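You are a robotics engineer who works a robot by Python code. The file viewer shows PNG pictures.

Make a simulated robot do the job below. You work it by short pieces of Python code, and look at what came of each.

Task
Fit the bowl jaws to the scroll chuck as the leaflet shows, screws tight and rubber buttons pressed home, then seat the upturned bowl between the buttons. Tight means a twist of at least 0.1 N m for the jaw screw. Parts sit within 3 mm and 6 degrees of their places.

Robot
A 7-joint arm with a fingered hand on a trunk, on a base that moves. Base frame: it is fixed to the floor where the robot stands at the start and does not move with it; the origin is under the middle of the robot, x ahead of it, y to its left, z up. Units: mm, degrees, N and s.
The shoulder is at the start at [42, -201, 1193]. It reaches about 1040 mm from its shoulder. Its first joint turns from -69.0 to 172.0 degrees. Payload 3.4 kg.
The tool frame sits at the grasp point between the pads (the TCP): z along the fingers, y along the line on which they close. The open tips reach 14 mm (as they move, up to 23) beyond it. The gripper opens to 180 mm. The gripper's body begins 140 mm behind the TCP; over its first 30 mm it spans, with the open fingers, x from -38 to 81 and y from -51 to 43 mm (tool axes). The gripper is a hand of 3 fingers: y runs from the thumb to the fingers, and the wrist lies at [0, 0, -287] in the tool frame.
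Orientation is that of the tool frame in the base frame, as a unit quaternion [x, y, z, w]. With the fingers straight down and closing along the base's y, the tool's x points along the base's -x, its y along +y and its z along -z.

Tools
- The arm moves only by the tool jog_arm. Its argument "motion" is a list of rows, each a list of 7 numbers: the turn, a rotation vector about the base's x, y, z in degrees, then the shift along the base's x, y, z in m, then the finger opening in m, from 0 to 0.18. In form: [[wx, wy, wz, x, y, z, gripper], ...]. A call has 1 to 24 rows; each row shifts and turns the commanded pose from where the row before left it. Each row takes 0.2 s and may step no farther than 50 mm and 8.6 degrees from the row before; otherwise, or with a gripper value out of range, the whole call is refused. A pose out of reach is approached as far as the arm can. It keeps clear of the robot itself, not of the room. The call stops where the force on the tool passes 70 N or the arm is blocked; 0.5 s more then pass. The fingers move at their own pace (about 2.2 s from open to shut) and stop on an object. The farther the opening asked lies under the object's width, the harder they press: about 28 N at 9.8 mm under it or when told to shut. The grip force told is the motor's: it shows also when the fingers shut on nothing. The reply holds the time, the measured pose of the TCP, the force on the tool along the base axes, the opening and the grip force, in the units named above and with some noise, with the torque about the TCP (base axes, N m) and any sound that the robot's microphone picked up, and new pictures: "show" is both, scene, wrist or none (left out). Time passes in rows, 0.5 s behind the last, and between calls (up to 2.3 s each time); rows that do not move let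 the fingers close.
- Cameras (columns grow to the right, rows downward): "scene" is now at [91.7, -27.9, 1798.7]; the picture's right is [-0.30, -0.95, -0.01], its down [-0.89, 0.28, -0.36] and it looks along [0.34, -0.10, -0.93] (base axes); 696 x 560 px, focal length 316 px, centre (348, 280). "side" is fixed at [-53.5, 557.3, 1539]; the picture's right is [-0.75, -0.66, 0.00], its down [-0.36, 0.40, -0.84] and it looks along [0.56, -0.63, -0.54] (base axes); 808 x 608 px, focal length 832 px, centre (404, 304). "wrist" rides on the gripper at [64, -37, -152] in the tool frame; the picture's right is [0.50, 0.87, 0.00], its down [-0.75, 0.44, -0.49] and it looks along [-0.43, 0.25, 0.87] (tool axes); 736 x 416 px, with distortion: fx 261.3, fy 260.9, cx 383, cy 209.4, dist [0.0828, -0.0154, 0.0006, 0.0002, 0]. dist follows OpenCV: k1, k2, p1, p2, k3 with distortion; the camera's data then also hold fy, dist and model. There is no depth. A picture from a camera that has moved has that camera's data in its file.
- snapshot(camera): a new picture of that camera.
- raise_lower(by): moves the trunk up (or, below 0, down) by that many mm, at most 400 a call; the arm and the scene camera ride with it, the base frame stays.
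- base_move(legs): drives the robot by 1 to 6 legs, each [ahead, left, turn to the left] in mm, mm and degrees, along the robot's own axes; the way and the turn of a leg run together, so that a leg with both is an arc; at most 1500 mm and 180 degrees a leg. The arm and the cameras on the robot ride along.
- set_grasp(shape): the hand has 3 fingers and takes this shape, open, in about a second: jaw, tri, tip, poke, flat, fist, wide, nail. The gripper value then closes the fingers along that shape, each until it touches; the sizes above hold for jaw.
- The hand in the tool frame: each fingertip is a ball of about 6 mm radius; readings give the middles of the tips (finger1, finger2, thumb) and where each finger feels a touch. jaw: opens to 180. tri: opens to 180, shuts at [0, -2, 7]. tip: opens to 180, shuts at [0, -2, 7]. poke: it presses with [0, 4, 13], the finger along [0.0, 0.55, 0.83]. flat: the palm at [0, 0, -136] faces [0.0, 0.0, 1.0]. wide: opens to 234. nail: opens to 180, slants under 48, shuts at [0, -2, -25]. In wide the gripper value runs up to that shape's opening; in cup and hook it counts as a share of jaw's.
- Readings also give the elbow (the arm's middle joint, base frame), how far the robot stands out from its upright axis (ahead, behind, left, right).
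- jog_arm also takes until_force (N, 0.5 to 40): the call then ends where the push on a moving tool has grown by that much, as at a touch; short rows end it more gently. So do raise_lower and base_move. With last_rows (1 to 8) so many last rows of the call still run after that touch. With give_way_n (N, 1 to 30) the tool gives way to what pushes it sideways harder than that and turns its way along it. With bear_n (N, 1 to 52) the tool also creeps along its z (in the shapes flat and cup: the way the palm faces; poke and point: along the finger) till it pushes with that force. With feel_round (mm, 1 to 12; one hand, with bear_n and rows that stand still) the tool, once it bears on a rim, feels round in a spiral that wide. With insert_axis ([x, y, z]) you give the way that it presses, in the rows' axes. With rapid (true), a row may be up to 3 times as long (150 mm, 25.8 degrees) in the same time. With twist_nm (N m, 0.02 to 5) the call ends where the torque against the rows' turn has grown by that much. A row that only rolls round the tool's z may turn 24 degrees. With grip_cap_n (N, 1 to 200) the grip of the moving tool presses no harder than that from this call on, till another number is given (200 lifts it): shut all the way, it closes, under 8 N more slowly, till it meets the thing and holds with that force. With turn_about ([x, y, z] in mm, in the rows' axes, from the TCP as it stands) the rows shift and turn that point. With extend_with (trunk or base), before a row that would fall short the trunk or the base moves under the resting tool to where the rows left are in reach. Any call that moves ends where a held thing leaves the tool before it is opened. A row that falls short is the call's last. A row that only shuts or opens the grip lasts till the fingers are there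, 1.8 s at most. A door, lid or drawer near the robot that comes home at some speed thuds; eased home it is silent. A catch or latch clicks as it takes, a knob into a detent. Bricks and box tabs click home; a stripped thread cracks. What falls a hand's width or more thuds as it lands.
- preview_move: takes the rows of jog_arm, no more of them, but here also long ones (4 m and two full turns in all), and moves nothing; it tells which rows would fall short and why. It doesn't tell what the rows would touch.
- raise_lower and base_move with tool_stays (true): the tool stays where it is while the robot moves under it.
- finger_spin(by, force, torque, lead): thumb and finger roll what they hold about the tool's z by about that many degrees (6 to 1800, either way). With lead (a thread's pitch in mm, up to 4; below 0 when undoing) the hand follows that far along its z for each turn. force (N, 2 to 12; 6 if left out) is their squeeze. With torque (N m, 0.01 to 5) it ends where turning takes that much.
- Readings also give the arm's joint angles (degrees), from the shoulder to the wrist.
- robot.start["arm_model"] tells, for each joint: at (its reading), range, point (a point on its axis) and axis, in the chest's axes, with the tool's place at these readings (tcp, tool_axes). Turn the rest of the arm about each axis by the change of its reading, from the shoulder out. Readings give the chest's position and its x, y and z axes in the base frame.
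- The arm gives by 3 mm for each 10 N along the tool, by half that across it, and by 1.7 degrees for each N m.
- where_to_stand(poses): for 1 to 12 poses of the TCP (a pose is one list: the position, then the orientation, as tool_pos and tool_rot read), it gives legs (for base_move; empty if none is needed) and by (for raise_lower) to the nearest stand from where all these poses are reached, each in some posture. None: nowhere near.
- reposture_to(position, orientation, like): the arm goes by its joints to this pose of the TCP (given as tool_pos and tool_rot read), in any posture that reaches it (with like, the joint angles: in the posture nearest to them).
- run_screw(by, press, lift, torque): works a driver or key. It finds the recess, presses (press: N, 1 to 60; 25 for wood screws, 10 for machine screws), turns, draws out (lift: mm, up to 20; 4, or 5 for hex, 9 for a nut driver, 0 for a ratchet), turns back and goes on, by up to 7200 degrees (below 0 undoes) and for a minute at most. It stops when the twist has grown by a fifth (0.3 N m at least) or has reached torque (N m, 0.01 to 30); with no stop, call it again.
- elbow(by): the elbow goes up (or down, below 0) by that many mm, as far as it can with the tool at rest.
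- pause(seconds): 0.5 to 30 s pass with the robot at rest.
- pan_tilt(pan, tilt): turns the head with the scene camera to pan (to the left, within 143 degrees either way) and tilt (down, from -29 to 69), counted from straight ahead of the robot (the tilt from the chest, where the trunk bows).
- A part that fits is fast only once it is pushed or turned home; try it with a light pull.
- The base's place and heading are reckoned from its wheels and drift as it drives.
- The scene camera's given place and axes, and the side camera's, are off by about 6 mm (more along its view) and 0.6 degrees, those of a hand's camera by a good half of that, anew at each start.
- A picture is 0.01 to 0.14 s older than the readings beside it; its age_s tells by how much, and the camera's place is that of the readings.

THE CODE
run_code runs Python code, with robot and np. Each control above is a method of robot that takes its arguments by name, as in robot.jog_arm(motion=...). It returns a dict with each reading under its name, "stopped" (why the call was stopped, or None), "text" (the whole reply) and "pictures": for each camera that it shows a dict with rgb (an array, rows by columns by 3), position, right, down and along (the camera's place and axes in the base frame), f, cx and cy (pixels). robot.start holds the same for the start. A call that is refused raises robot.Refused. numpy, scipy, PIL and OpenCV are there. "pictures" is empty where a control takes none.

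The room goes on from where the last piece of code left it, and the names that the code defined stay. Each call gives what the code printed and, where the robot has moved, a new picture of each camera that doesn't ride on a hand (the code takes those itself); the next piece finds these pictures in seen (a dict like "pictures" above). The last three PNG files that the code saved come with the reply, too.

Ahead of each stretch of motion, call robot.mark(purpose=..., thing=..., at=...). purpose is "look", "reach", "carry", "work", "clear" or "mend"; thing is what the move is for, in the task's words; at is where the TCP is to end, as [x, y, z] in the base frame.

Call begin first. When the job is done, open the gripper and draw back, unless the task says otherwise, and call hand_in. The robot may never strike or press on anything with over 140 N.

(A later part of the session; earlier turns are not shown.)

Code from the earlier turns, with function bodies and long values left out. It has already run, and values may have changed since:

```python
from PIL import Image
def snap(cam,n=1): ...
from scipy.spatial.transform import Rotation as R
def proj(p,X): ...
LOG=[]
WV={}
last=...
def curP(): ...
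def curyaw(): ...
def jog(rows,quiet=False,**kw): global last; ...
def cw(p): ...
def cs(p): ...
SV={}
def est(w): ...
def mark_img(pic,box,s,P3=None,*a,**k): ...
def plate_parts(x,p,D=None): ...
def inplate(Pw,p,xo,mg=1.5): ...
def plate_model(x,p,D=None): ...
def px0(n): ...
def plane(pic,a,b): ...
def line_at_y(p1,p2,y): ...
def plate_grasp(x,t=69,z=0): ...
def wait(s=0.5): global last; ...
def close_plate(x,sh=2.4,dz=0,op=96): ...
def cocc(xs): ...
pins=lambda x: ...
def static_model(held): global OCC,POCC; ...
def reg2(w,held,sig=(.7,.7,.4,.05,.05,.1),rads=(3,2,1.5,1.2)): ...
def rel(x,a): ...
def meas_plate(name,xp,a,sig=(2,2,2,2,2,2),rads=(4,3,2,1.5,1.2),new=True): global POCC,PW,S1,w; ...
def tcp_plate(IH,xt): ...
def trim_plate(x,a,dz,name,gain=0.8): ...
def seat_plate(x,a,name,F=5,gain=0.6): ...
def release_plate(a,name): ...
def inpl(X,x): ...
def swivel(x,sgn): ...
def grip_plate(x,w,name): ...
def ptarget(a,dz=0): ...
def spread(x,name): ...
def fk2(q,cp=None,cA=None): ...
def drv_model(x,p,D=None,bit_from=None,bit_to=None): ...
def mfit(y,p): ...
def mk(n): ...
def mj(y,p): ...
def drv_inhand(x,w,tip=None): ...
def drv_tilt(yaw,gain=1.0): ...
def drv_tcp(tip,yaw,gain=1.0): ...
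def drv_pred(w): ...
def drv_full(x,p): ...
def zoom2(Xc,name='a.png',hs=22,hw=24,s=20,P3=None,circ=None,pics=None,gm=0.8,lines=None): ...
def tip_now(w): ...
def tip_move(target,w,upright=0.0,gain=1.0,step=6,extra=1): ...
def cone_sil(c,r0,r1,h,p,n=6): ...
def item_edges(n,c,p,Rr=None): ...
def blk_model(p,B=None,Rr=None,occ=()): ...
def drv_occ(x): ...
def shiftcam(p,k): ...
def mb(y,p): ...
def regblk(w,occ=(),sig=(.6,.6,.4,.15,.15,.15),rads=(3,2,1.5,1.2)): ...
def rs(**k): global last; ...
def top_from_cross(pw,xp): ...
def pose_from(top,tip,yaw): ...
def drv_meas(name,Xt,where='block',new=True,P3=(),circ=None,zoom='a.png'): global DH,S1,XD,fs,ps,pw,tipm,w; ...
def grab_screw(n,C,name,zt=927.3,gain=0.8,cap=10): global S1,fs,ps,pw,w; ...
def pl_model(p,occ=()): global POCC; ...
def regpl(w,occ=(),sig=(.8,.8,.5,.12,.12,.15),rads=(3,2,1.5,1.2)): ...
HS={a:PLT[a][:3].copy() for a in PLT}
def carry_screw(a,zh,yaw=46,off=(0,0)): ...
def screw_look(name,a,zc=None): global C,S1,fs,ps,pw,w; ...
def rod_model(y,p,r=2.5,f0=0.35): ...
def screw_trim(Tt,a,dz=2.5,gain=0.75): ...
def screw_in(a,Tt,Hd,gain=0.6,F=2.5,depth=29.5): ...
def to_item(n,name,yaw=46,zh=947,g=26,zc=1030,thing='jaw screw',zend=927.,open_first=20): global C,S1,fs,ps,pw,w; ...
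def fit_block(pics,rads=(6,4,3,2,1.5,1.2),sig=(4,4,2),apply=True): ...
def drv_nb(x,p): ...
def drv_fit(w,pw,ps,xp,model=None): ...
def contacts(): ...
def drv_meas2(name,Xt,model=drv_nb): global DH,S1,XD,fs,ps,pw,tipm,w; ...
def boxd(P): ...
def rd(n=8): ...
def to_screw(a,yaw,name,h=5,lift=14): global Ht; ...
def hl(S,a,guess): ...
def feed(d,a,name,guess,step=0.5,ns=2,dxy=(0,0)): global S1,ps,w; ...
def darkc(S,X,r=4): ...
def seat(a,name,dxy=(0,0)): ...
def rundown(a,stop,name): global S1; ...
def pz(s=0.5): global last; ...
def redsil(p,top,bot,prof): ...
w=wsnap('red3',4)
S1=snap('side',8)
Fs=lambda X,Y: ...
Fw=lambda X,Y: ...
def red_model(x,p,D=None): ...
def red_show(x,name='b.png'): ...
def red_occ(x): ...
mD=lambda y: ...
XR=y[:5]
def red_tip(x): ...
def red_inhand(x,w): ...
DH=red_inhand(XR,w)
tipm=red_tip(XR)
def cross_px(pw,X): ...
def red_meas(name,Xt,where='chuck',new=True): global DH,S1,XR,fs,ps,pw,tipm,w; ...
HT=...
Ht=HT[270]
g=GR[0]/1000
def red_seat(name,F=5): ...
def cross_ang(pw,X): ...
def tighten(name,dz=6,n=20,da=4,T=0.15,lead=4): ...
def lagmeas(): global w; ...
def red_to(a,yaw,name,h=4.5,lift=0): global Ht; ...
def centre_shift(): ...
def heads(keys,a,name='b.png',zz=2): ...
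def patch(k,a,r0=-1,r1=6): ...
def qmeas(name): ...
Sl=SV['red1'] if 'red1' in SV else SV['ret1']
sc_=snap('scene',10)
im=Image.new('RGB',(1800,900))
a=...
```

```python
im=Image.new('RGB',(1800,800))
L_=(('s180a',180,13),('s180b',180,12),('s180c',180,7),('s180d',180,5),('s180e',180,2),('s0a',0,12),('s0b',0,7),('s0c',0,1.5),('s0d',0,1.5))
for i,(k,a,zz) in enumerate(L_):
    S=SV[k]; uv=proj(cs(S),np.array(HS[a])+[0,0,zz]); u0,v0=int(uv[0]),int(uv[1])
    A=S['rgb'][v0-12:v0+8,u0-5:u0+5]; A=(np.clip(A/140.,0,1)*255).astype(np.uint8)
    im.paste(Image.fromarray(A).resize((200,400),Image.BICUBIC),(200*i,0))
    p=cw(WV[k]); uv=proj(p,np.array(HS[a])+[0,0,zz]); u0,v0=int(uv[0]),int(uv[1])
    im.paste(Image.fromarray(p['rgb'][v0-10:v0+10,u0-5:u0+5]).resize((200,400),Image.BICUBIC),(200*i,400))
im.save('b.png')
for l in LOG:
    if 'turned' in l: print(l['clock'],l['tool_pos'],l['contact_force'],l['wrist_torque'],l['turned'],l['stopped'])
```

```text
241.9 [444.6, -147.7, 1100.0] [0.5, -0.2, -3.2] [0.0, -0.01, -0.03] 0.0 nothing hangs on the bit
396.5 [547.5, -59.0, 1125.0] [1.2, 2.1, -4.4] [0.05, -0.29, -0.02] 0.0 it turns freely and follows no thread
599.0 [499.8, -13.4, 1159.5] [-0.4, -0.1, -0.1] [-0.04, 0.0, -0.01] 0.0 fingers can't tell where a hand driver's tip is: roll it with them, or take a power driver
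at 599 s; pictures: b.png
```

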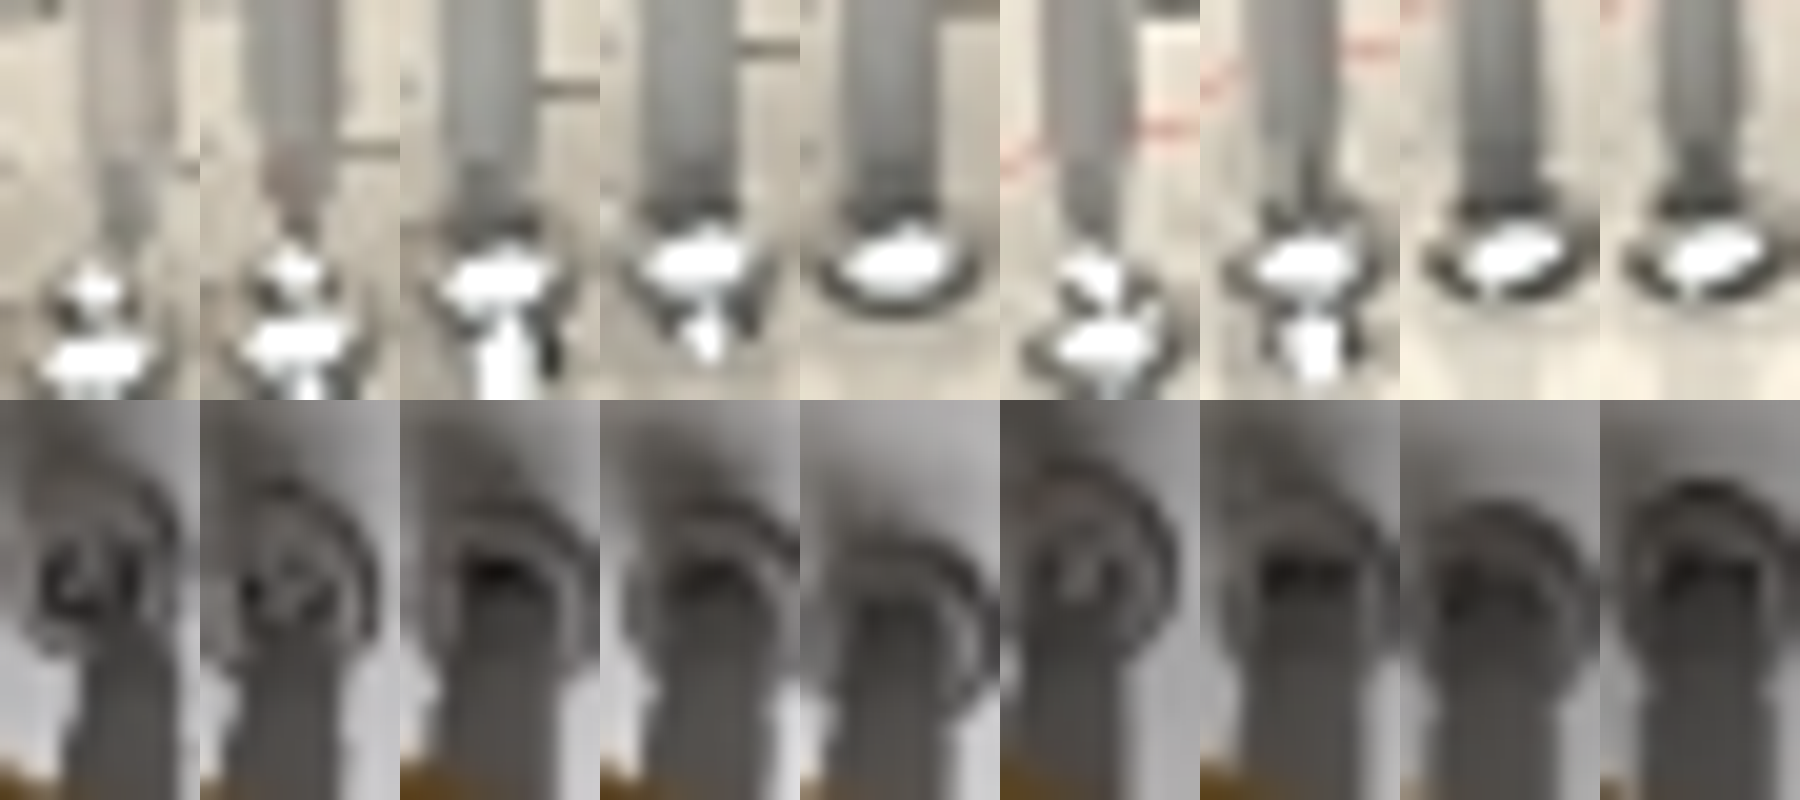

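```python
import cv2
REG={}
def regd(k):
    if k not in REG:
        w_=WV[k]; C=est(w_); Rq=R.from_quat(w_['tool_rot']); isred=k[0]=='r' or k[:2] in('st','su')
        top=C+Rq.apply([0,0,-32 if isred else -81]); x6=np.r_[top,0,0,0]
        occ=red_occ(x6) if isred else [(x6,[-29,-29,-109],[29,29,1]),(x6,[-5,-5,-222],[5,5,-100])]
        REG[k]=regpl(w_,occ)[0]
    return REG[k]
gx=np.arange(-7,7.01,0.2); GX,GY=np.meshgrid(gx,-gx)
def warp(k,a,z=996.6):
    p=regd(k); X=np.stack([HT[a][0]+GX,HT[a][1]+GY,np.full_like(GX,z)],-1); uv=proj(p,X.reshape(-1,3)).reshape(*GX.shape,2)-0.5
    return cv2.remap(p['rgb'].astype(np.float32),uv[...,0].astype(np.float32),uv[...,1].astype(np.float32),cv2.INTER_CUBIC)
def stack(keys,a):
    out=[]
    for k in keys:
        I=warp(k,a); sat=(I.max(2)-I.min(2))
        if (sat>28).mean()>0.02 or I.mean()<40: continue
        G=I.mean(2); G=G/np.median(G[np.hypot(GX,GY)>6]); out.append(G)
    return np.array(out)
def harm(G):
    r=np.hypot(GX,GY); m=(r>1.5)&(r<3.4); z=(-(G[m]-G[m].mean())*np.exp(4j*np.arctan2(GY,GX)[m])).mean(); return round(np.degrees(np.angle(z))/4,1),round(abs(z),3)
sets={'270 after':(270,['st%d'%i for i in range(12)]+['su%d'%i for i in range(0,14,2)]+['r180a','r180b','r180c','r180d','r180e','r180f','r180g','r180i','r180j']),
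      '270 before':(270,['s180a','s180b','s180c','s180d','s180e','s90a','s90b','s0a','s0b','s0c','s0d']),
      '180 before':(180,['s90a','s90b','s0a','s0b','s0c','s0d','red3','r270a','r270b','r270c','r270d']),
      '180 now':(180,['r180i']),
      '90':(90,['st%d'%i for i in range(12)]+['su%d'%i for i in range(0,14,2)]+['r180a','r180d','r180e','r180i']),
      '0':(0,['st%d'%i for i in range(12)]+['su%d'%i for i in range(0,14,2)]+['r180a','r180d','r180e','r180i'])}
im=Image.new('RGB',(3*497,2*497))
for i,(n_,(a,keys)) in enumerate(sets.items()):
    St=stack(keys,a); print(n_,len(St),harm(St.mean(0)) if len(St) else None,[harm(G)[0] for G in St][:20])
    if len(St): im.paste(Image.fromarray((np.clip((St.mean(0)-0.3)/0.75,0,1)*255).astype(np.uint8)).resize((497,497),Image.BICUBIC).convert('RGB'),(497*(i%3),497*(i//3)))
im.save('b.png')
```

```text
270 after 27 (np.float64(-43.6), np.float64(0.023)) [np.float64(-34.1), np.float64(-39.5), np.float64(-36.8), np.float64(-32.1), np.float64(-37.0), np.float64(-40.9), np.float64(-44.8), np.float64(-38.6), np.float64(25.3), np.float64(-43.9), np.float64(43.0), np.float64(40.5), np.float64(34.4), np.float64(40.1), np.float64(37.0), np.float64(29.7), np.float64(37.5), np.float64(30.5), np.float64(31.5), np.float64(-35.6)]
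270 before 11 (np.float64(-39.6), np.float64(0.013)) [np.float64(-41.3), np.float64(-28.8), np.float64(-44.2), np.float64(-32.8), np.float64(-41.5), np.float64(-39.5), np.float64(-36.1), np.float64(42.0), np.float64(-39.9), np.float64(-39.4), np.float64(-41.1)]
180 before 2 (np.float64(2.4), np.float64(0.009)) [np.float64(4.1), np.float64(0.5)]
180 now 1 (np.float64(-44.2), np.float64(0.002)) [np.float64(-44.2)]
90 13 (np.float64(1.7), np.float64(0.014)) [np.float64(-11.6), np.float64(4.4), np.float64(14.1), np.float64(3.3), np.float64(-1.6), np.float64(5.8), np.float64(5.4), np.float64(-9.7), np.float64(-8.8), np.float64(-1.3), np.float64(-2.5), np.float64(6.9), np.float64(5.8)]
0 20 (np.float64(-35.6), np.float64(0.028)) [np.float64(-24.9), np.float64(-24.5), np.float64(-29.4), np.float64(-28.5), np.float64(-24.9), np.float64(-30.2), np.float64(-32.1), np.float64(-38.0), np.float64(-38.9), np.float64(-35.3), np.float64(-40.7), np.float64(-44.1), np.float64(-41.1), np.float64(-41.4), np.float64(-43.8), np.float64(-42.7), np.float64(-36.1), np.float64(-26.8), np.float64(-35.0), np.float64(-28.1)]
at 599 s; pictures: b.png
```

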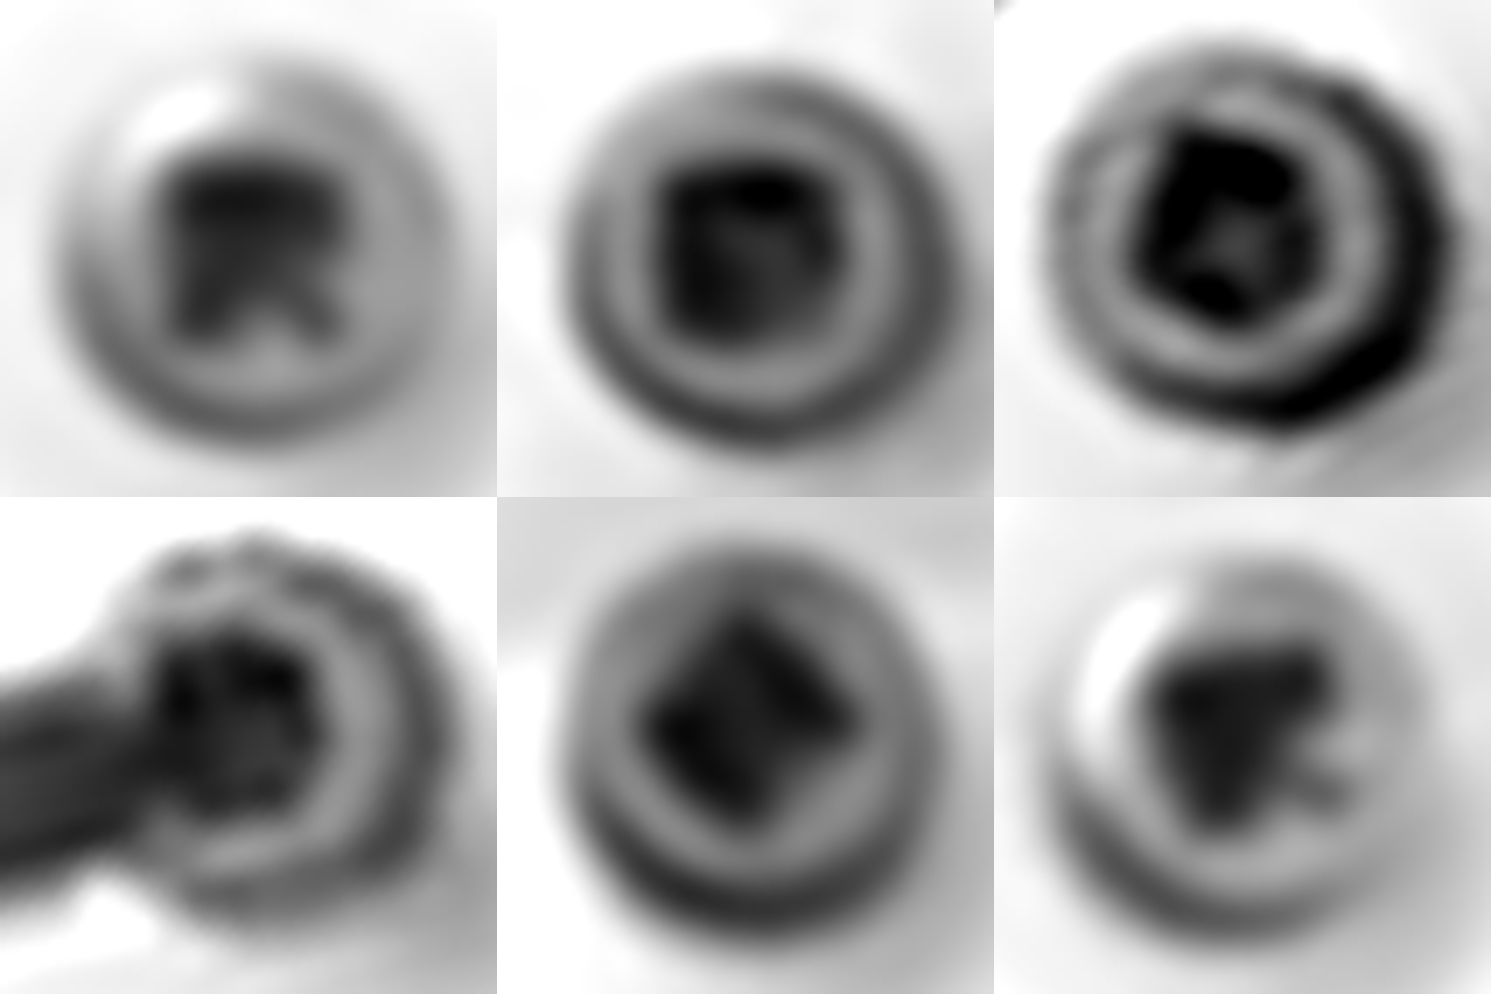

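```python
robot.mark(purpose='work',thing='tighten the near jaw screw',at=[float(v) for v in curP()+[0.9,0.3,-9]])
red_seat('r180k')
d=centre_shift()
jog([[0,0,0,d[0]/3000,d[1]/3000,-0.0028,g]]*3,quiet=True); print(last['contact_force'],last['wrist_torque'])
jog([[0,0,-12,0,0,0,g]]+[[0,0,-23.5,0,0,0,g]]*7,twist_nm=0.06)
print('lag',qmeas('r180l'),tipm,XR[3:5],hl(S1,180,0))
```

```text
stopped in row 12: the force on the tool changed by as much as was asked; the commanded pose now lies on the row's line, as far along as the tool got [-1.0, -0.4, 1.0] [500.8, -11.6, 1152.8]
red [ 502.55  -12.62 1185.46   -0.37    0.23] score 90 in hand [  2.35   2.58 157.68] [  1.46   0.21 -32.6 ] 
tip [501.8  -13.85 995.17] tip-target [-0.1   0.15 -2.23]
[-0.6, 0.4, 15.0] [0.03, -0.01, -0.03]
tool_pos: [499.8, -11.7, 1149.8] | contact_force: [0.9, 0.4, 14.9] | wrist_torque: [-0.05, -0.06, 0.03] | opening: 27.8 | finger_force: 13.5 | fingertips: [[16.3, 8.9, 6.2], [-15.1, 7.9, 6.0], [0.3, -16.7, 5.7]] | joint angles: [104.7, 33.0, -92.4, 100.6, -77.9, 93.1, 169.7] | rpy [ -0.05  -0.58 -12.06]
   >> touch: [[12.1, 8.3, 6.4], [-11.4, 6.2, 6.2], [-0.1, -12.2, 6.8]] / joints allow a turn about the tool's z of: [0.0, -340.0]
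lag 3.9 [501.54 -13.66 994.7 ] [-0.42 -0.61] -0.12
at 605 s; pictures: scene, side, a.png
```

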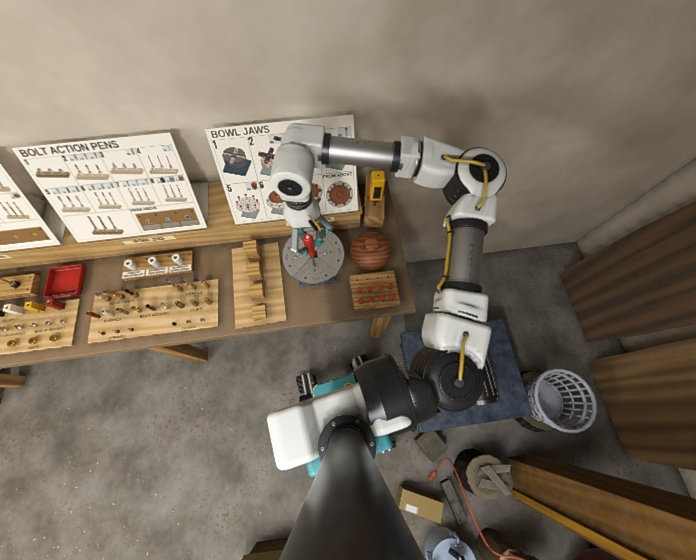

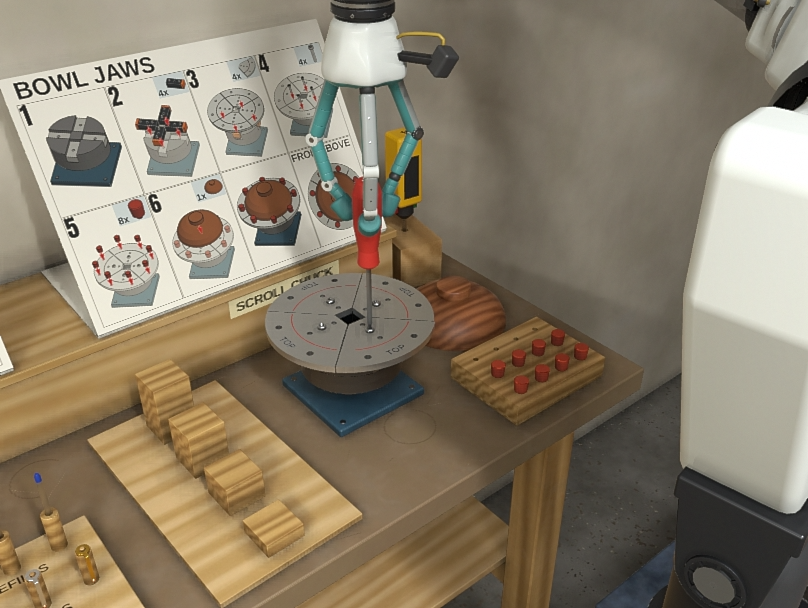

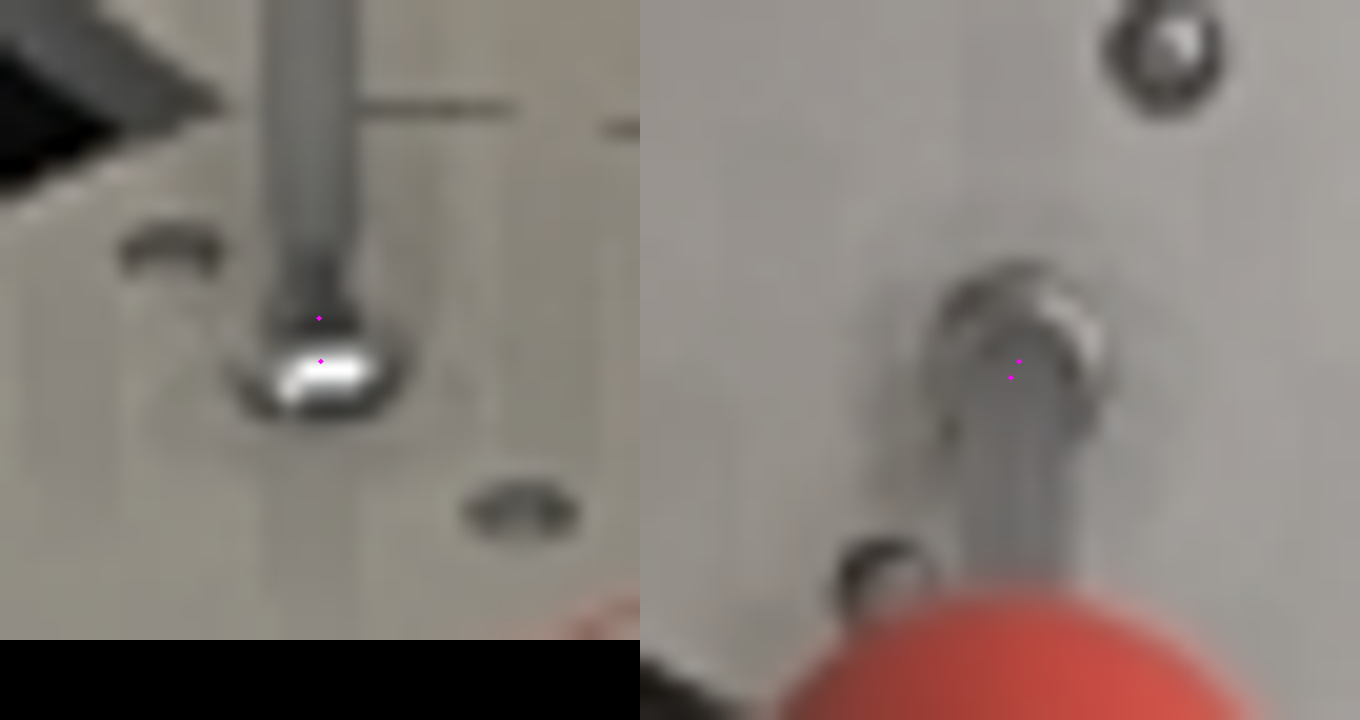

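```python
robot.mark(purpose='work',thing='test whether the near jaw screw holds',at=[float(v) for v in curP()])
jog([[0,0,5,0,0,0.0005,g]]*3+[[0,0,6,0,0,0,g]]*17,twist_nm=0.05)
print('lag',qmeas('r180m'),tipm,XR[3:5],hl(S1,180,0))
heads(('r180j','r180k','r180l','r180m'),180)
for k in ('r180k','r180l','r180m'): print(patch(k,180).round(0).astype(int))
```

```text
tool_pos: [499.6, -11.5, 1149.9] | contact_force: [0.0, 1.1, 10.5] | wrist_torque: [0.02, 0.01, -0.02] | opening: 27.9 | finger_force: 13.6 | fingertips: [[16.3, 8.9, 6.2], [-15.1, 7.9, 6.0], [-0.4, -15.4, 5.8]] | joint angles: [99.7, 33.0, -85.9, 100.5, -80.9, 97.2, 53.4] | rpy [ -0.36  -0.28 104.79]
   >> touch: [[12.3, 7.6, 6.2], [-12.5, 5.9, 6.2], [-0.6, -12.7, 6.0]] / joints allow a turn about the tool's z of: [120.0, -220.0]
lag 3.5 [501.95 -13.6  994.78] [ 0.02 -0.84] -0.4
[[106 114  98  72  50  36  32  40  82  80  91 103]
 [106 100 100  85  87 104 118 122  89  72  81 109]
 [106  81  82  95 153 245 255 255 131  57  78 105]
 [110  93  54  80 185 145 243 135  52  53 101 110]
 [115 114  70  48  76  48  90  46  49  88 112 114]
 [113 113 110  96  91  81  83  96 109 111 113 113]
 [113 108 105 102 105 104 104 103 105 104 109 113]]
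[[106 115  99  67  50  37  36  41  80  81  93 103]
 [109 105 105  81  82 104 117 125  94  74  81 109]
 [107  86  90 100 157 252 255 255 132  56  78 109]
 [109  90  58  83 187 127 114 112  54  51  96 110]
 [116 109  71  50  79  46  39  41  50  89 111 114]
 [113 113 110  97  93  85  87  96 104 110 113 112]
 [113 108 106 104 105 103 105 104 105 105 109 112]]
[[104 115 104  71  49  37  36  42  77  78  92 103]
 [109 105 107  83  79 102 117 129  94  72  81 107]
 [107  85  90 102 156 245 255 255 131  58  81 106]
 [108  94  58  83 185 147 246 136  51  52 100 110]
 [115 115  70  49  76  50  91  46  49  87 113 114]
 [113 113 110  96  95  83  80  94 108 109 113 112]
 [113 107 105 104 104 103 104 103 105 104 109 111]]
at 610 s; pictures: scene, side, a.png, b.png
```

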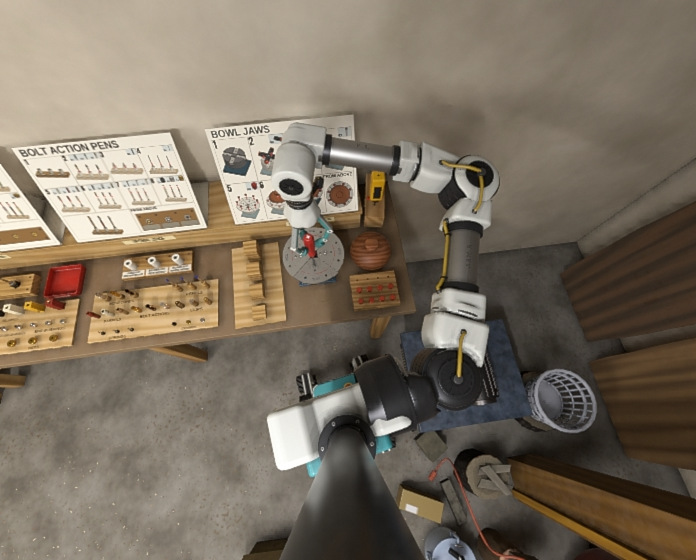

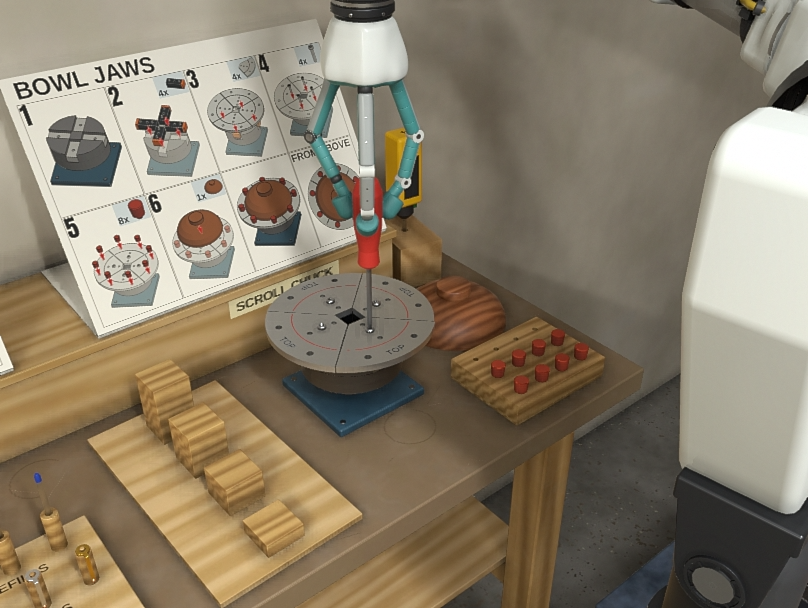

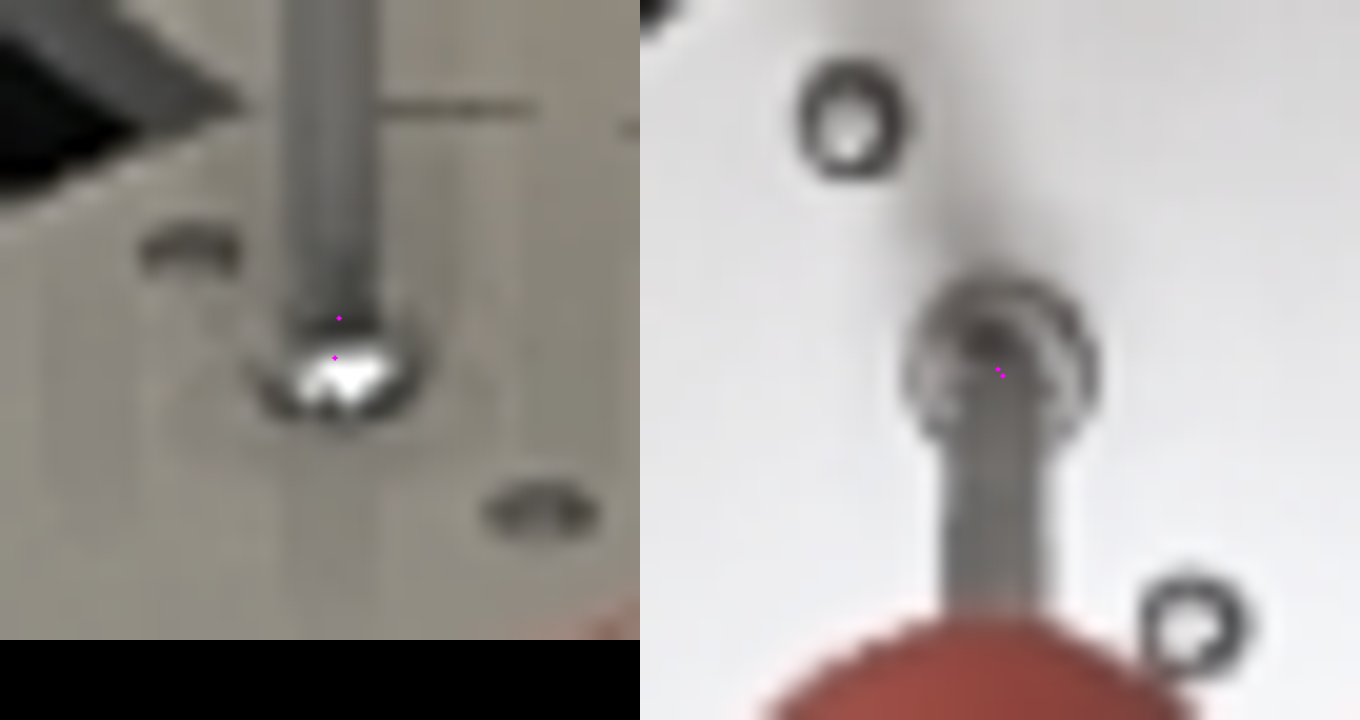

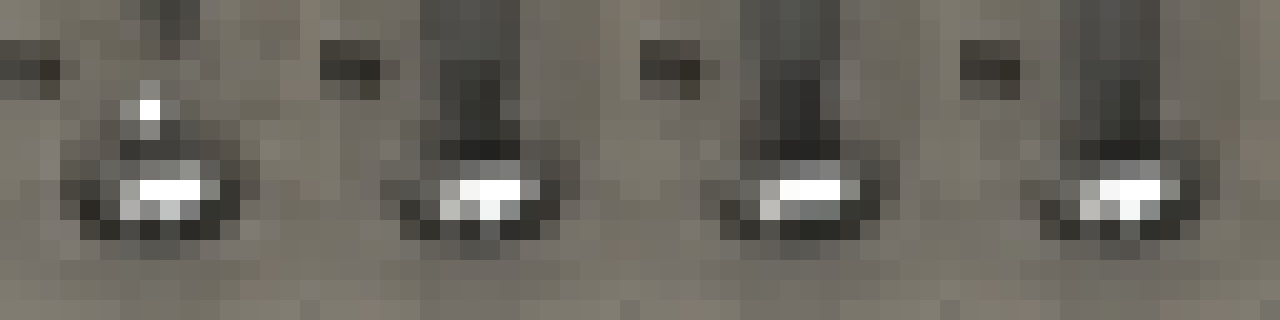

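```python
robot.mark(purpose='work',thing='tighten the near jaw screw',at=[float(v) for v in curP()+[0,0,-3]])
d=centre_shift()
jog([[0,0,0,d[0]/4000,d[1]/4000,-0.0023,g]]*4,quiet=True,grip_cap_n=17); print(last['contact_force'],last['wrist_torque'],last['finger_force'],last['fingertips'])
print('lag',qmeas('r180n'),tipm,XR[3:5],DH['tip'])
if last['contact_force'][2]>17:
    jog([[0,0,-5,0,0,-0.00005,g]]*22,twist_nm=0.06)
    print('lag',qmeas('r180o'),tipm,XR[3:5],DH['tip'],hl(S1,180,0))
```

```text
[0.1, 0.0, 25.9] [0.02, 0.03, -0.08] 16.9 [[14.4, 10.0, 5.1], [-15.1, 7.9, 6.0], [0.5, -16.3, 5.3]]
lag 2.3 [501.76 -13.7  994.57] [-0.16 -0.74] [  3.04   0.01 153.3 ]
stopped: stopped in row 8: the torque grew by the amount asked; the commanded pose is now the measured one | tool_pos: [503.7, -11.9, 1150.0] | contact_force: [-0.3, 0.1, 6.4] | wrist_torque: [0.0, 0.06, -0.03] | opening: 28.4 | finger_force: 16.7 | fingertips: [[16.6, 9.3, 6.1], [-14.3, 9.2, 6.1], [0.2, -14.6, 5.2]] | joint angles: [102.0, 33.3, -88.3, 100.0, -79.1, 95.4, 86.7] | rpy [ 0.   -0.99 70.88]
   >> touch: [[13.3, 8.6, 5.9], [-10.9, 7.0, 5.8], [-0.8, -12.5, 4.5]] / joints allow a turn about the tool's z of: [90.0, -260.0] / stopped in row 8: the torque grew by the amount asked; the commanded pose is now the measured one
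lag 5.6 [501.79 -13.67 994.69] [-0.12  0.08] [  4.85   1.41 155.39] -0.1
at 614 s; pictures: scene, side, a.png
```

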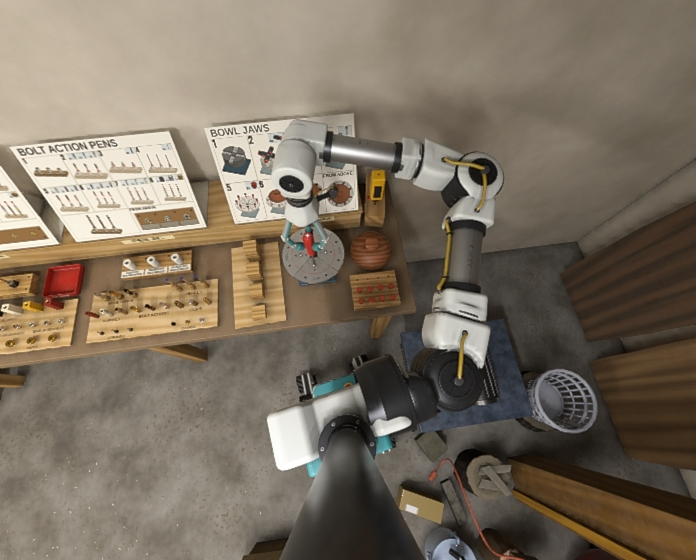

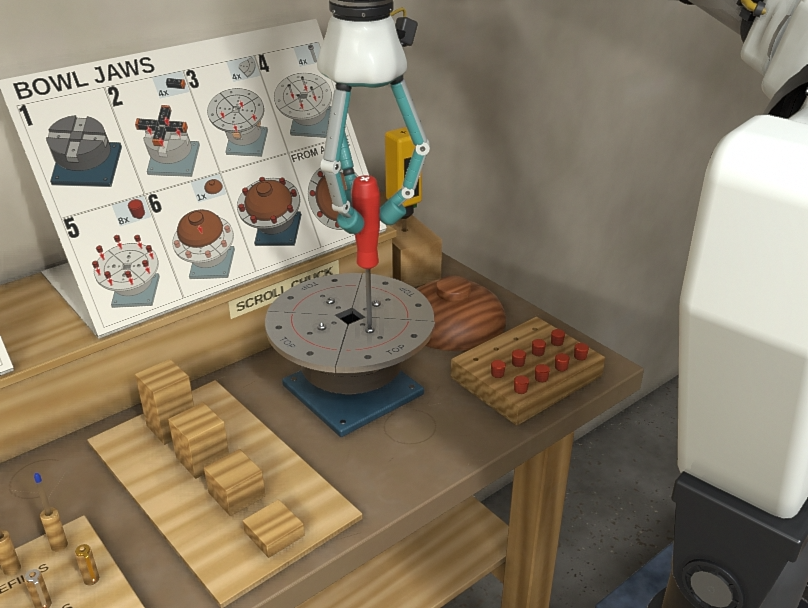

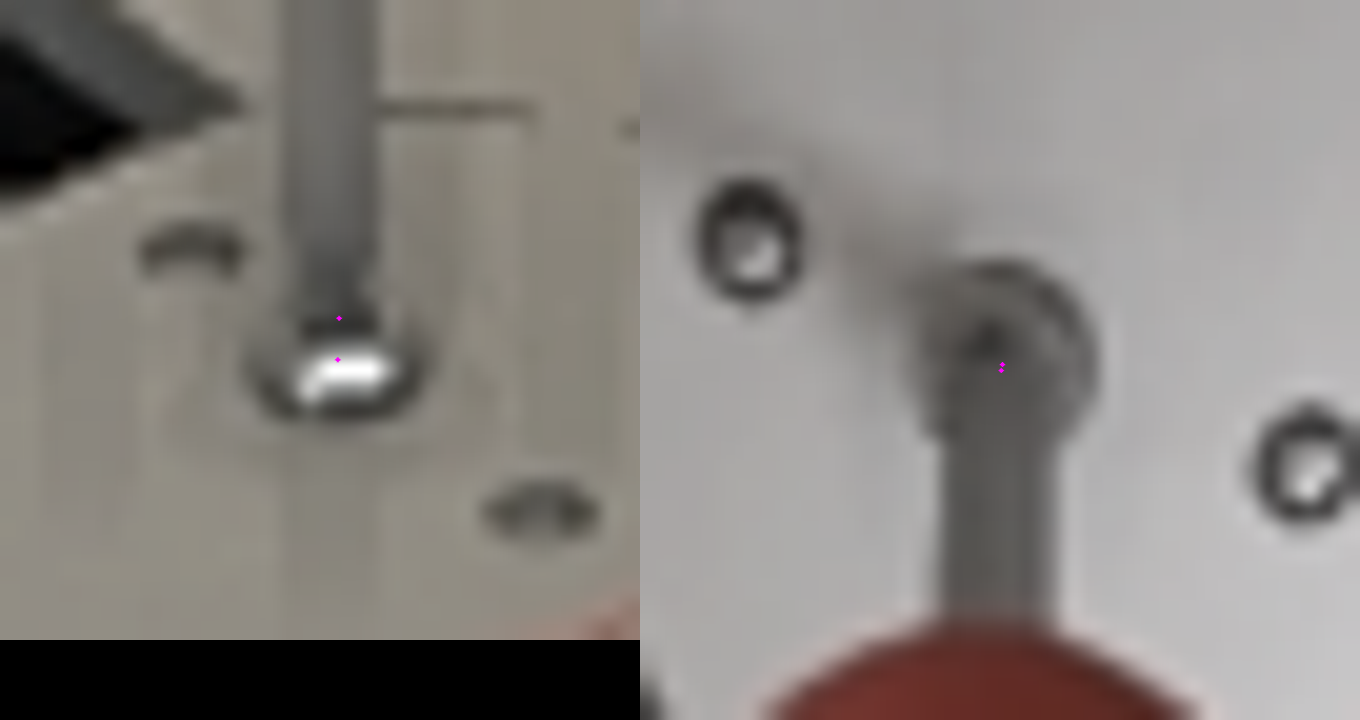

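```python
d=centre_shift()
jog([[0,0,0,d[0]/4000,d[1]/4000,-0.0023,g]]*4,quiet=True); print(last['contact_force'],last['wrist_torque'],last['finger_force'],last['fingertips'])
print('lag',qmeas('r180p'),tipm,XR[3:5],DH['tip'])
for i in range(8):
    jog([[0,0,-5,0,0,0,g]]*2,quiet=True)
    lg=qmeas('sv%d'%i); P_=patch('sv%d'%i,180,-2,5)
    print(round(curyaw(),1),'F',last['contact_force'],'T',last['wrist_torque'],'lag',lg,'tip',tipm.round(2),'inhand',DH['tip'].round(1),'px',P_[2,5].round(),P_[4,6].round(),P_[5,6].round(),P_[4,4].round())
    if last['wrist_torque'][2]>0.14 or lg>25: break
```

```text
[-0.1, -0.1, 20.1] [-0.01, 0.06, -0.01] 17.2 [[16.6, 9.3, 6.1], [-14.3, 9.2, 6.1], [0.2, -14.6, 5.2]]
lag 6.6 [501.81 -13.71 994.66] [-0.44 -0.16] [  5.32   0.06 153.95]
60.9 F [0.4, -0.2, 20.8] T [-0.01, 0.05, 0.02] lag 5.8 tip [501.73 -13.64 994.89] inhand [  5.4  -0.1 154. ] px 105.0 114.0 40.0 178.0
51.2 F [-0.3, -0.3, 20.5] T [0.01, 0.03, -0.01] lag 5.6 tip [501.72 -13.66 994.72] inhand [  5.1  -0.4 154.5] px 105.0 113.0 39.0 177.0
41.0 F [-0.6, -0.2, 22.4] T [0.01, 0.03, 0.01] lag 6.9 tip [501.73 -13.56 994.82] inhand [  4.9  -0.5 154.3] px 104.0 114.0 40.0 178.0
31.0 F [0.3, 0.5, 21.4] T [-0.01, 0.02, 0.0] lag 6.0 tip [501.74 -13.8  994.79] inhand [  5.6  -0.8 154.7] px 105.0 114.0 39.0 178.0
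20.7 F [-0.4, 0.7, 20.1] T [-0.02, 0.01, 0.01] lag 5.5 tip [501.84 -13.86 994.64] inhand [  4.   -1.6 153.9] px 105.0 115.0 39.0 178.0
11.0 F [-0.2, 0.9, 22.8] T [-0.01, 0.0, -0.01] lag 6.6 tip [501.69 -13.85 994.55] inhand [  4.2  -2.1 154. ] px 104.0 115.0 40.0 178.0
0.9 F [-0.9, 0.1, 20.0] T [0.03, 0.01, -0.04] lag 6.4 tip [501.49 -13.61 994.66] inhand [  4.2  -2.5 155.5] px 102.0 114.0 40.0 178.0
-8.7 F [1.0, 0.6, 21.6] T [-0.02, 0.03, 0.04] lag 6.0 tip [501.52 -13.77 994.56] inhand [  1.7  -2.7 154.8] px 104.0 114.0 40.0 178.0
at 621 s; pictures: scene, side, a.png
```

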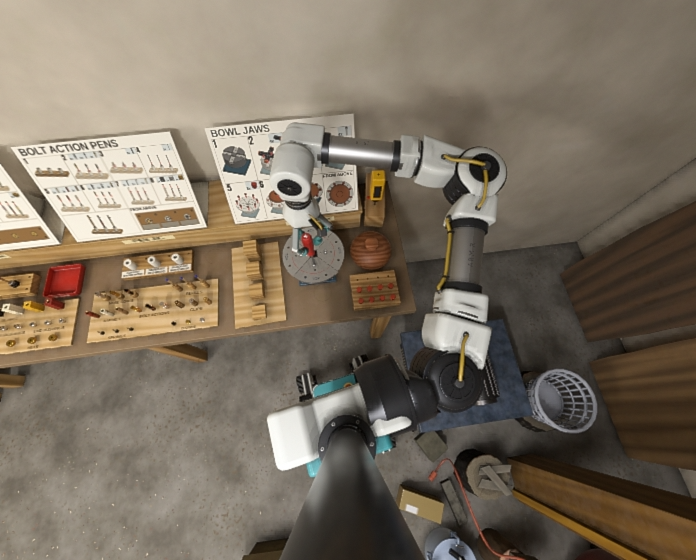

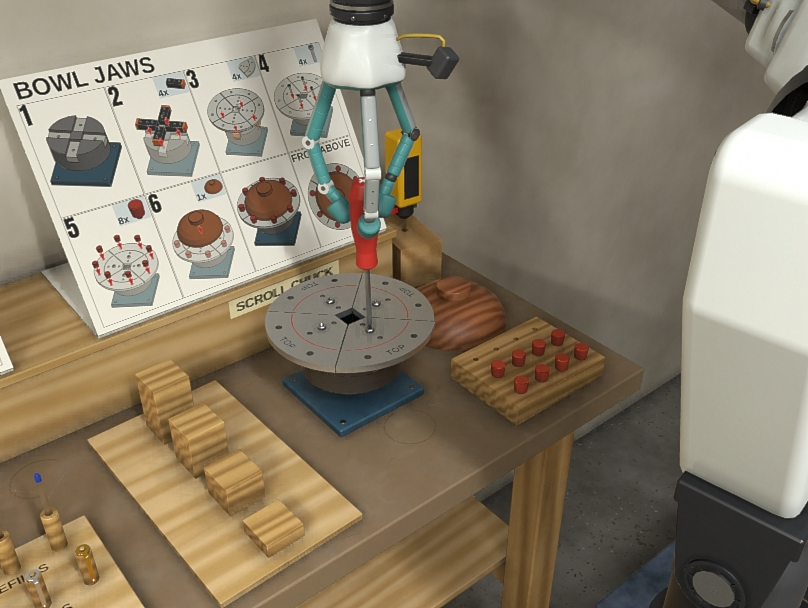

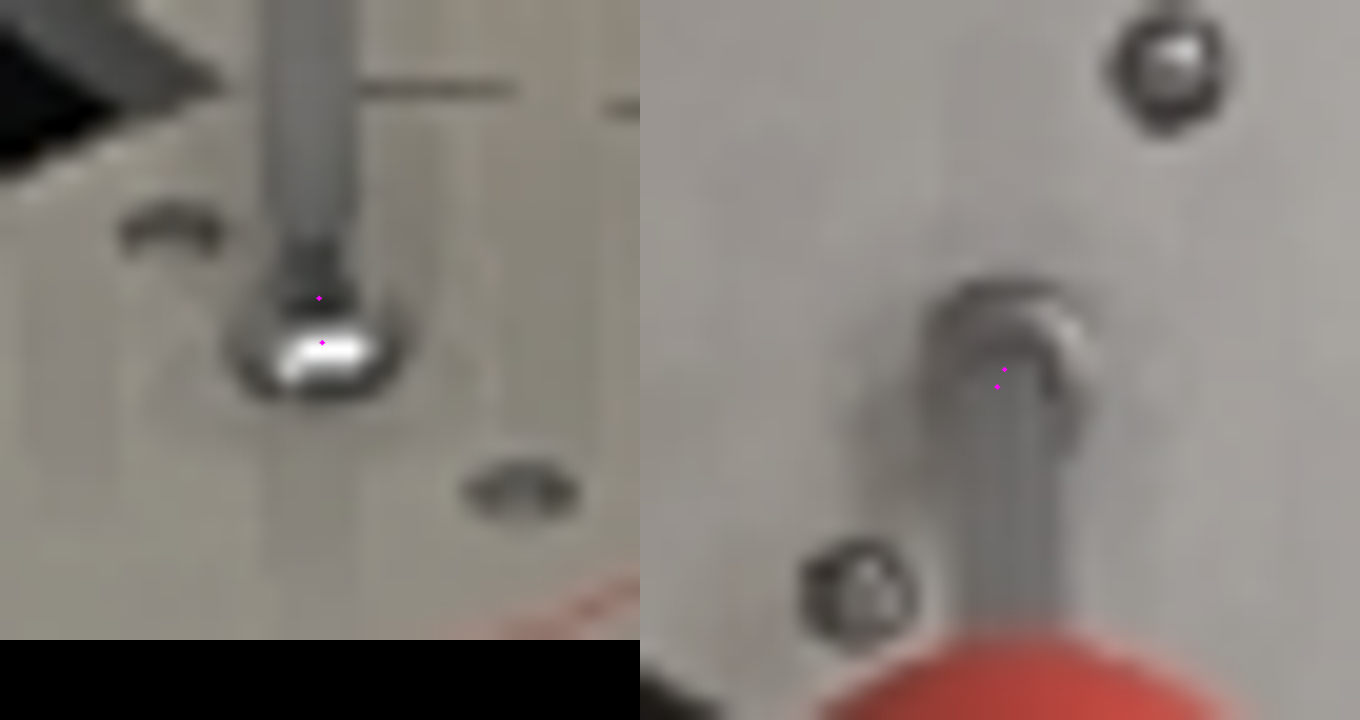

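```python
robot.mark(purpose='carry',thing='hand driver to the left jaw screw',at=[547.,19.,1160.])
jog([[0,0,0,0,0,0.0055,g]]*3,quiet=True,grip_cap_n=13.5)
DH['tip']=np.array([2.5,-1.5,156.]); DH['top']=np.array([0.8,0,-34.3]); DH['ax']=(DH['tip']-DH['top'])/np.linalg.norm(DH['tip']-DH['top'])
red_to(90,120,'r90a',h=6)
robot.mark(purpose='reach',thing='recess of the left jaw screw',at=[float(v) for v in curP()+(Ht+[0,0,-3]-tipm)])
if np.linalg.norm((tipm-Ht)[:2])>1.8:
    jog(tip_move(Ht+[0,0,3],w,upright=0.8,gain=0.9,step=2,extra=1),quiet=True); red_meas('r90b',Ht)
if np.linalg.norm((tipm-Ht)[:2])<2.2: red_seat('r90c')
```

```text
red [ 546.69   17.82 1192.24    0.4    -1.06] score 94 in hand [  3.54  -2.19 155.6 ] [  1.3    2.48 -34.63] 
tip [ 550.22   19.16 1001.97] tip-target [2.42 0.46 4.57]
red [ 546.52   18.13 1191.1     0.     -0.22] score 95 in hand [  4.65  -2.45 156.14] [  2.59   1.36 -34.11] 
tip [ 547.26   18.13 1000.8 ] tip-target [-0.54 -0.57  3.4 ]
stopped in row 12: the force on the tool changed by as much as was asked; the commanded pose now lies on the row's line, as far along as the tool got [-0.5, -0.1, 0.5] [547.3, 19.4, 1150.7]
red [ 547.26   17.49 1185.47    0.48   -0.17] score 89 in hand [  2.53  -2.96 155.88] [  1.62   1.67 -34.36] 
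tip [547.82  19.09 995.18] tip-target [ 0.02  0.39 -2.22]
at 630 s; pictures: scene, side, a.png
```

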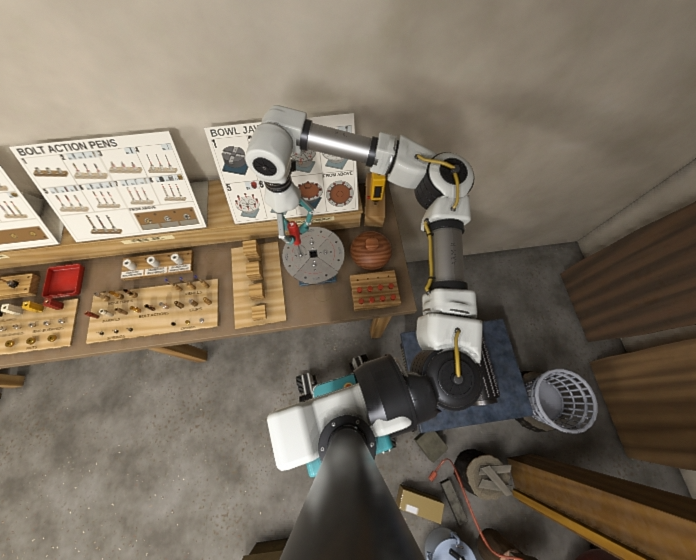

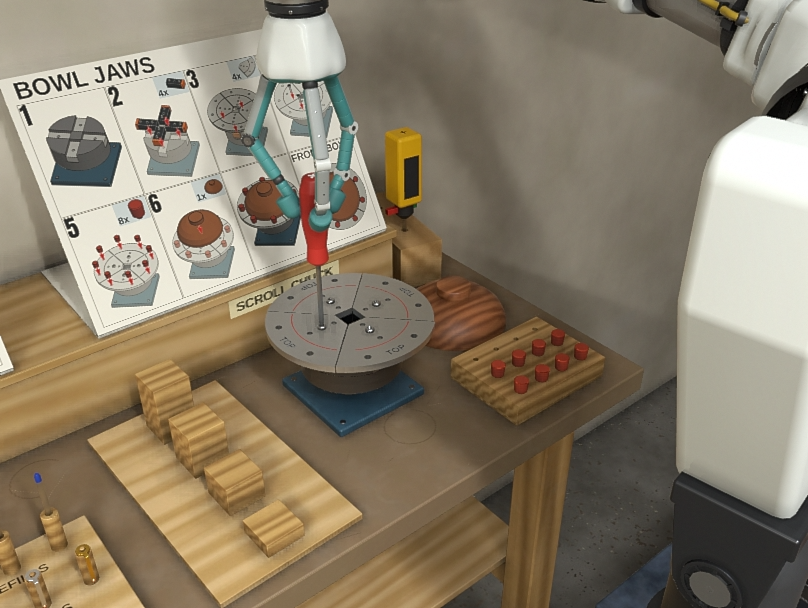

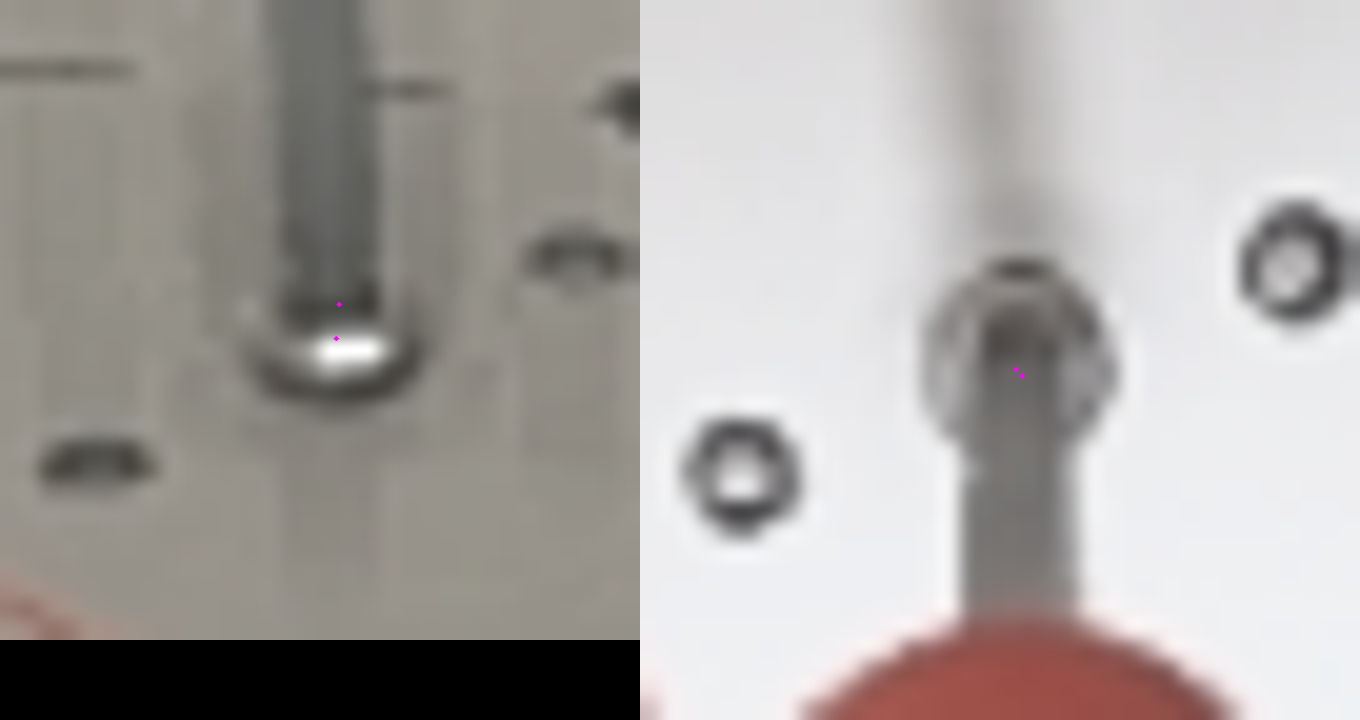

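```python
robot.mark(purpose='work',thing='tighten the left jaw screw',at=[float(v) for v in curP()+[0,0,-2]])
d=centre_shift()
jog([[0,0,0,d[0]/3000,d[1]/3000,-0.0027,g]]*3,quiet=True)
prev=None
for i in range(13):
    lg=qmeas('sw%d'%i); P_=patch('sw%d'%i,90,-1,5); dd=0 if prev is None else np.abs(P_-prev)[1:].max(); prev=P_
    print(round(curyaw(),1),'bit',round((curyaw()+lg+45)%90-45),'F',last['contact_force'],'T',last['wrist_torque'],'lag',lg,'tip',tipm.round(2),'head change',round(dd))
    if last['wrist_torque'][2]>0.14 or lg>25 or i==12: break
    jog([[0,0,-4,0,0,0,g]]*2,quiet=True)
```

```text
119.9 bit 34 F [-0.1, 0.0, 14.6] T [-0.04, 0.02, -0.03] lag 4.3 tip [547.74  18.95 994.77] head change 0
111.6 bit 27 F [-0.8, -0.3, 14.5] T [-0.06, -0.02, -0.01] lag 5.9 tip [547.78  19.15 994.86] head change 11
103.8 bit 19 F [0.1, 0.2, 15.0] T [0.02, -0.03, -0.01] lag 5.6 tip [547.72  19.2  995.08] head change 20
95.8 bit 11 F [-0.1, 0.1, 13.5] T [-0.07, -0.01, 0.0] lag 5.4 tip [547.71  19.14 994.82] head change 28
88.0 bit 3 F [1.0, -0.4, 14.0] T [-0.03, -0.04, 0.0] lag 5.3 tip [547.68  19.35 994.94] head change 17
79.7 bit -5 F [-0.2, 0.1, 14.0] T [-0.02, 0.01, 0.03] lag 5.6 tip [547.84  18.94 994.93] head change 27
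72.2 bit -12 F [-0.2, 1.2, 14.5] T [-0.02, 0.01, 0.01] lag 5.7 tip [547.77  19.07 994.76] head change 27
64.1 bit -21 F [-0.3, 0.6, 14.7] T [-0.05, 0.03, 0.0] lag 5.1 tip [547.81  18.92 994.86] head change 11
55.8 bit -28 F [-0.5, 0.0, 14.9] T [-0.09, -0.01, -0.02] lag 6.1 tip [547.97  18.83 994.63] head change 14
48.0 bit -35 F [0.2, 0.2, 15.1] T [-0.03, -0.03, -0.02] lag 6.5 tip [547.84  18.98 994.5 ] head change 14
39.9 bit -43 F [-0.4, -0.1, 15.0] T [-0.06, 0.0, 0.04] lag 7.3 tip [548.06  18.83 994.54] head change 6
31.7 bit 38 F [0.0, 0.3, 14.2] T [-0.04, 0.01, -0.02] lag 6.0 tip [548.11  18.99 994.66] head change 14
23.9 bit 29 F [0.2, 0.4, 13.9] T [-0.05, -0.01, 0.01] lag 5.4 tip [547.91  19.07 994.72] head change 14
at 642 s; pictures: scene, side, a.png
```

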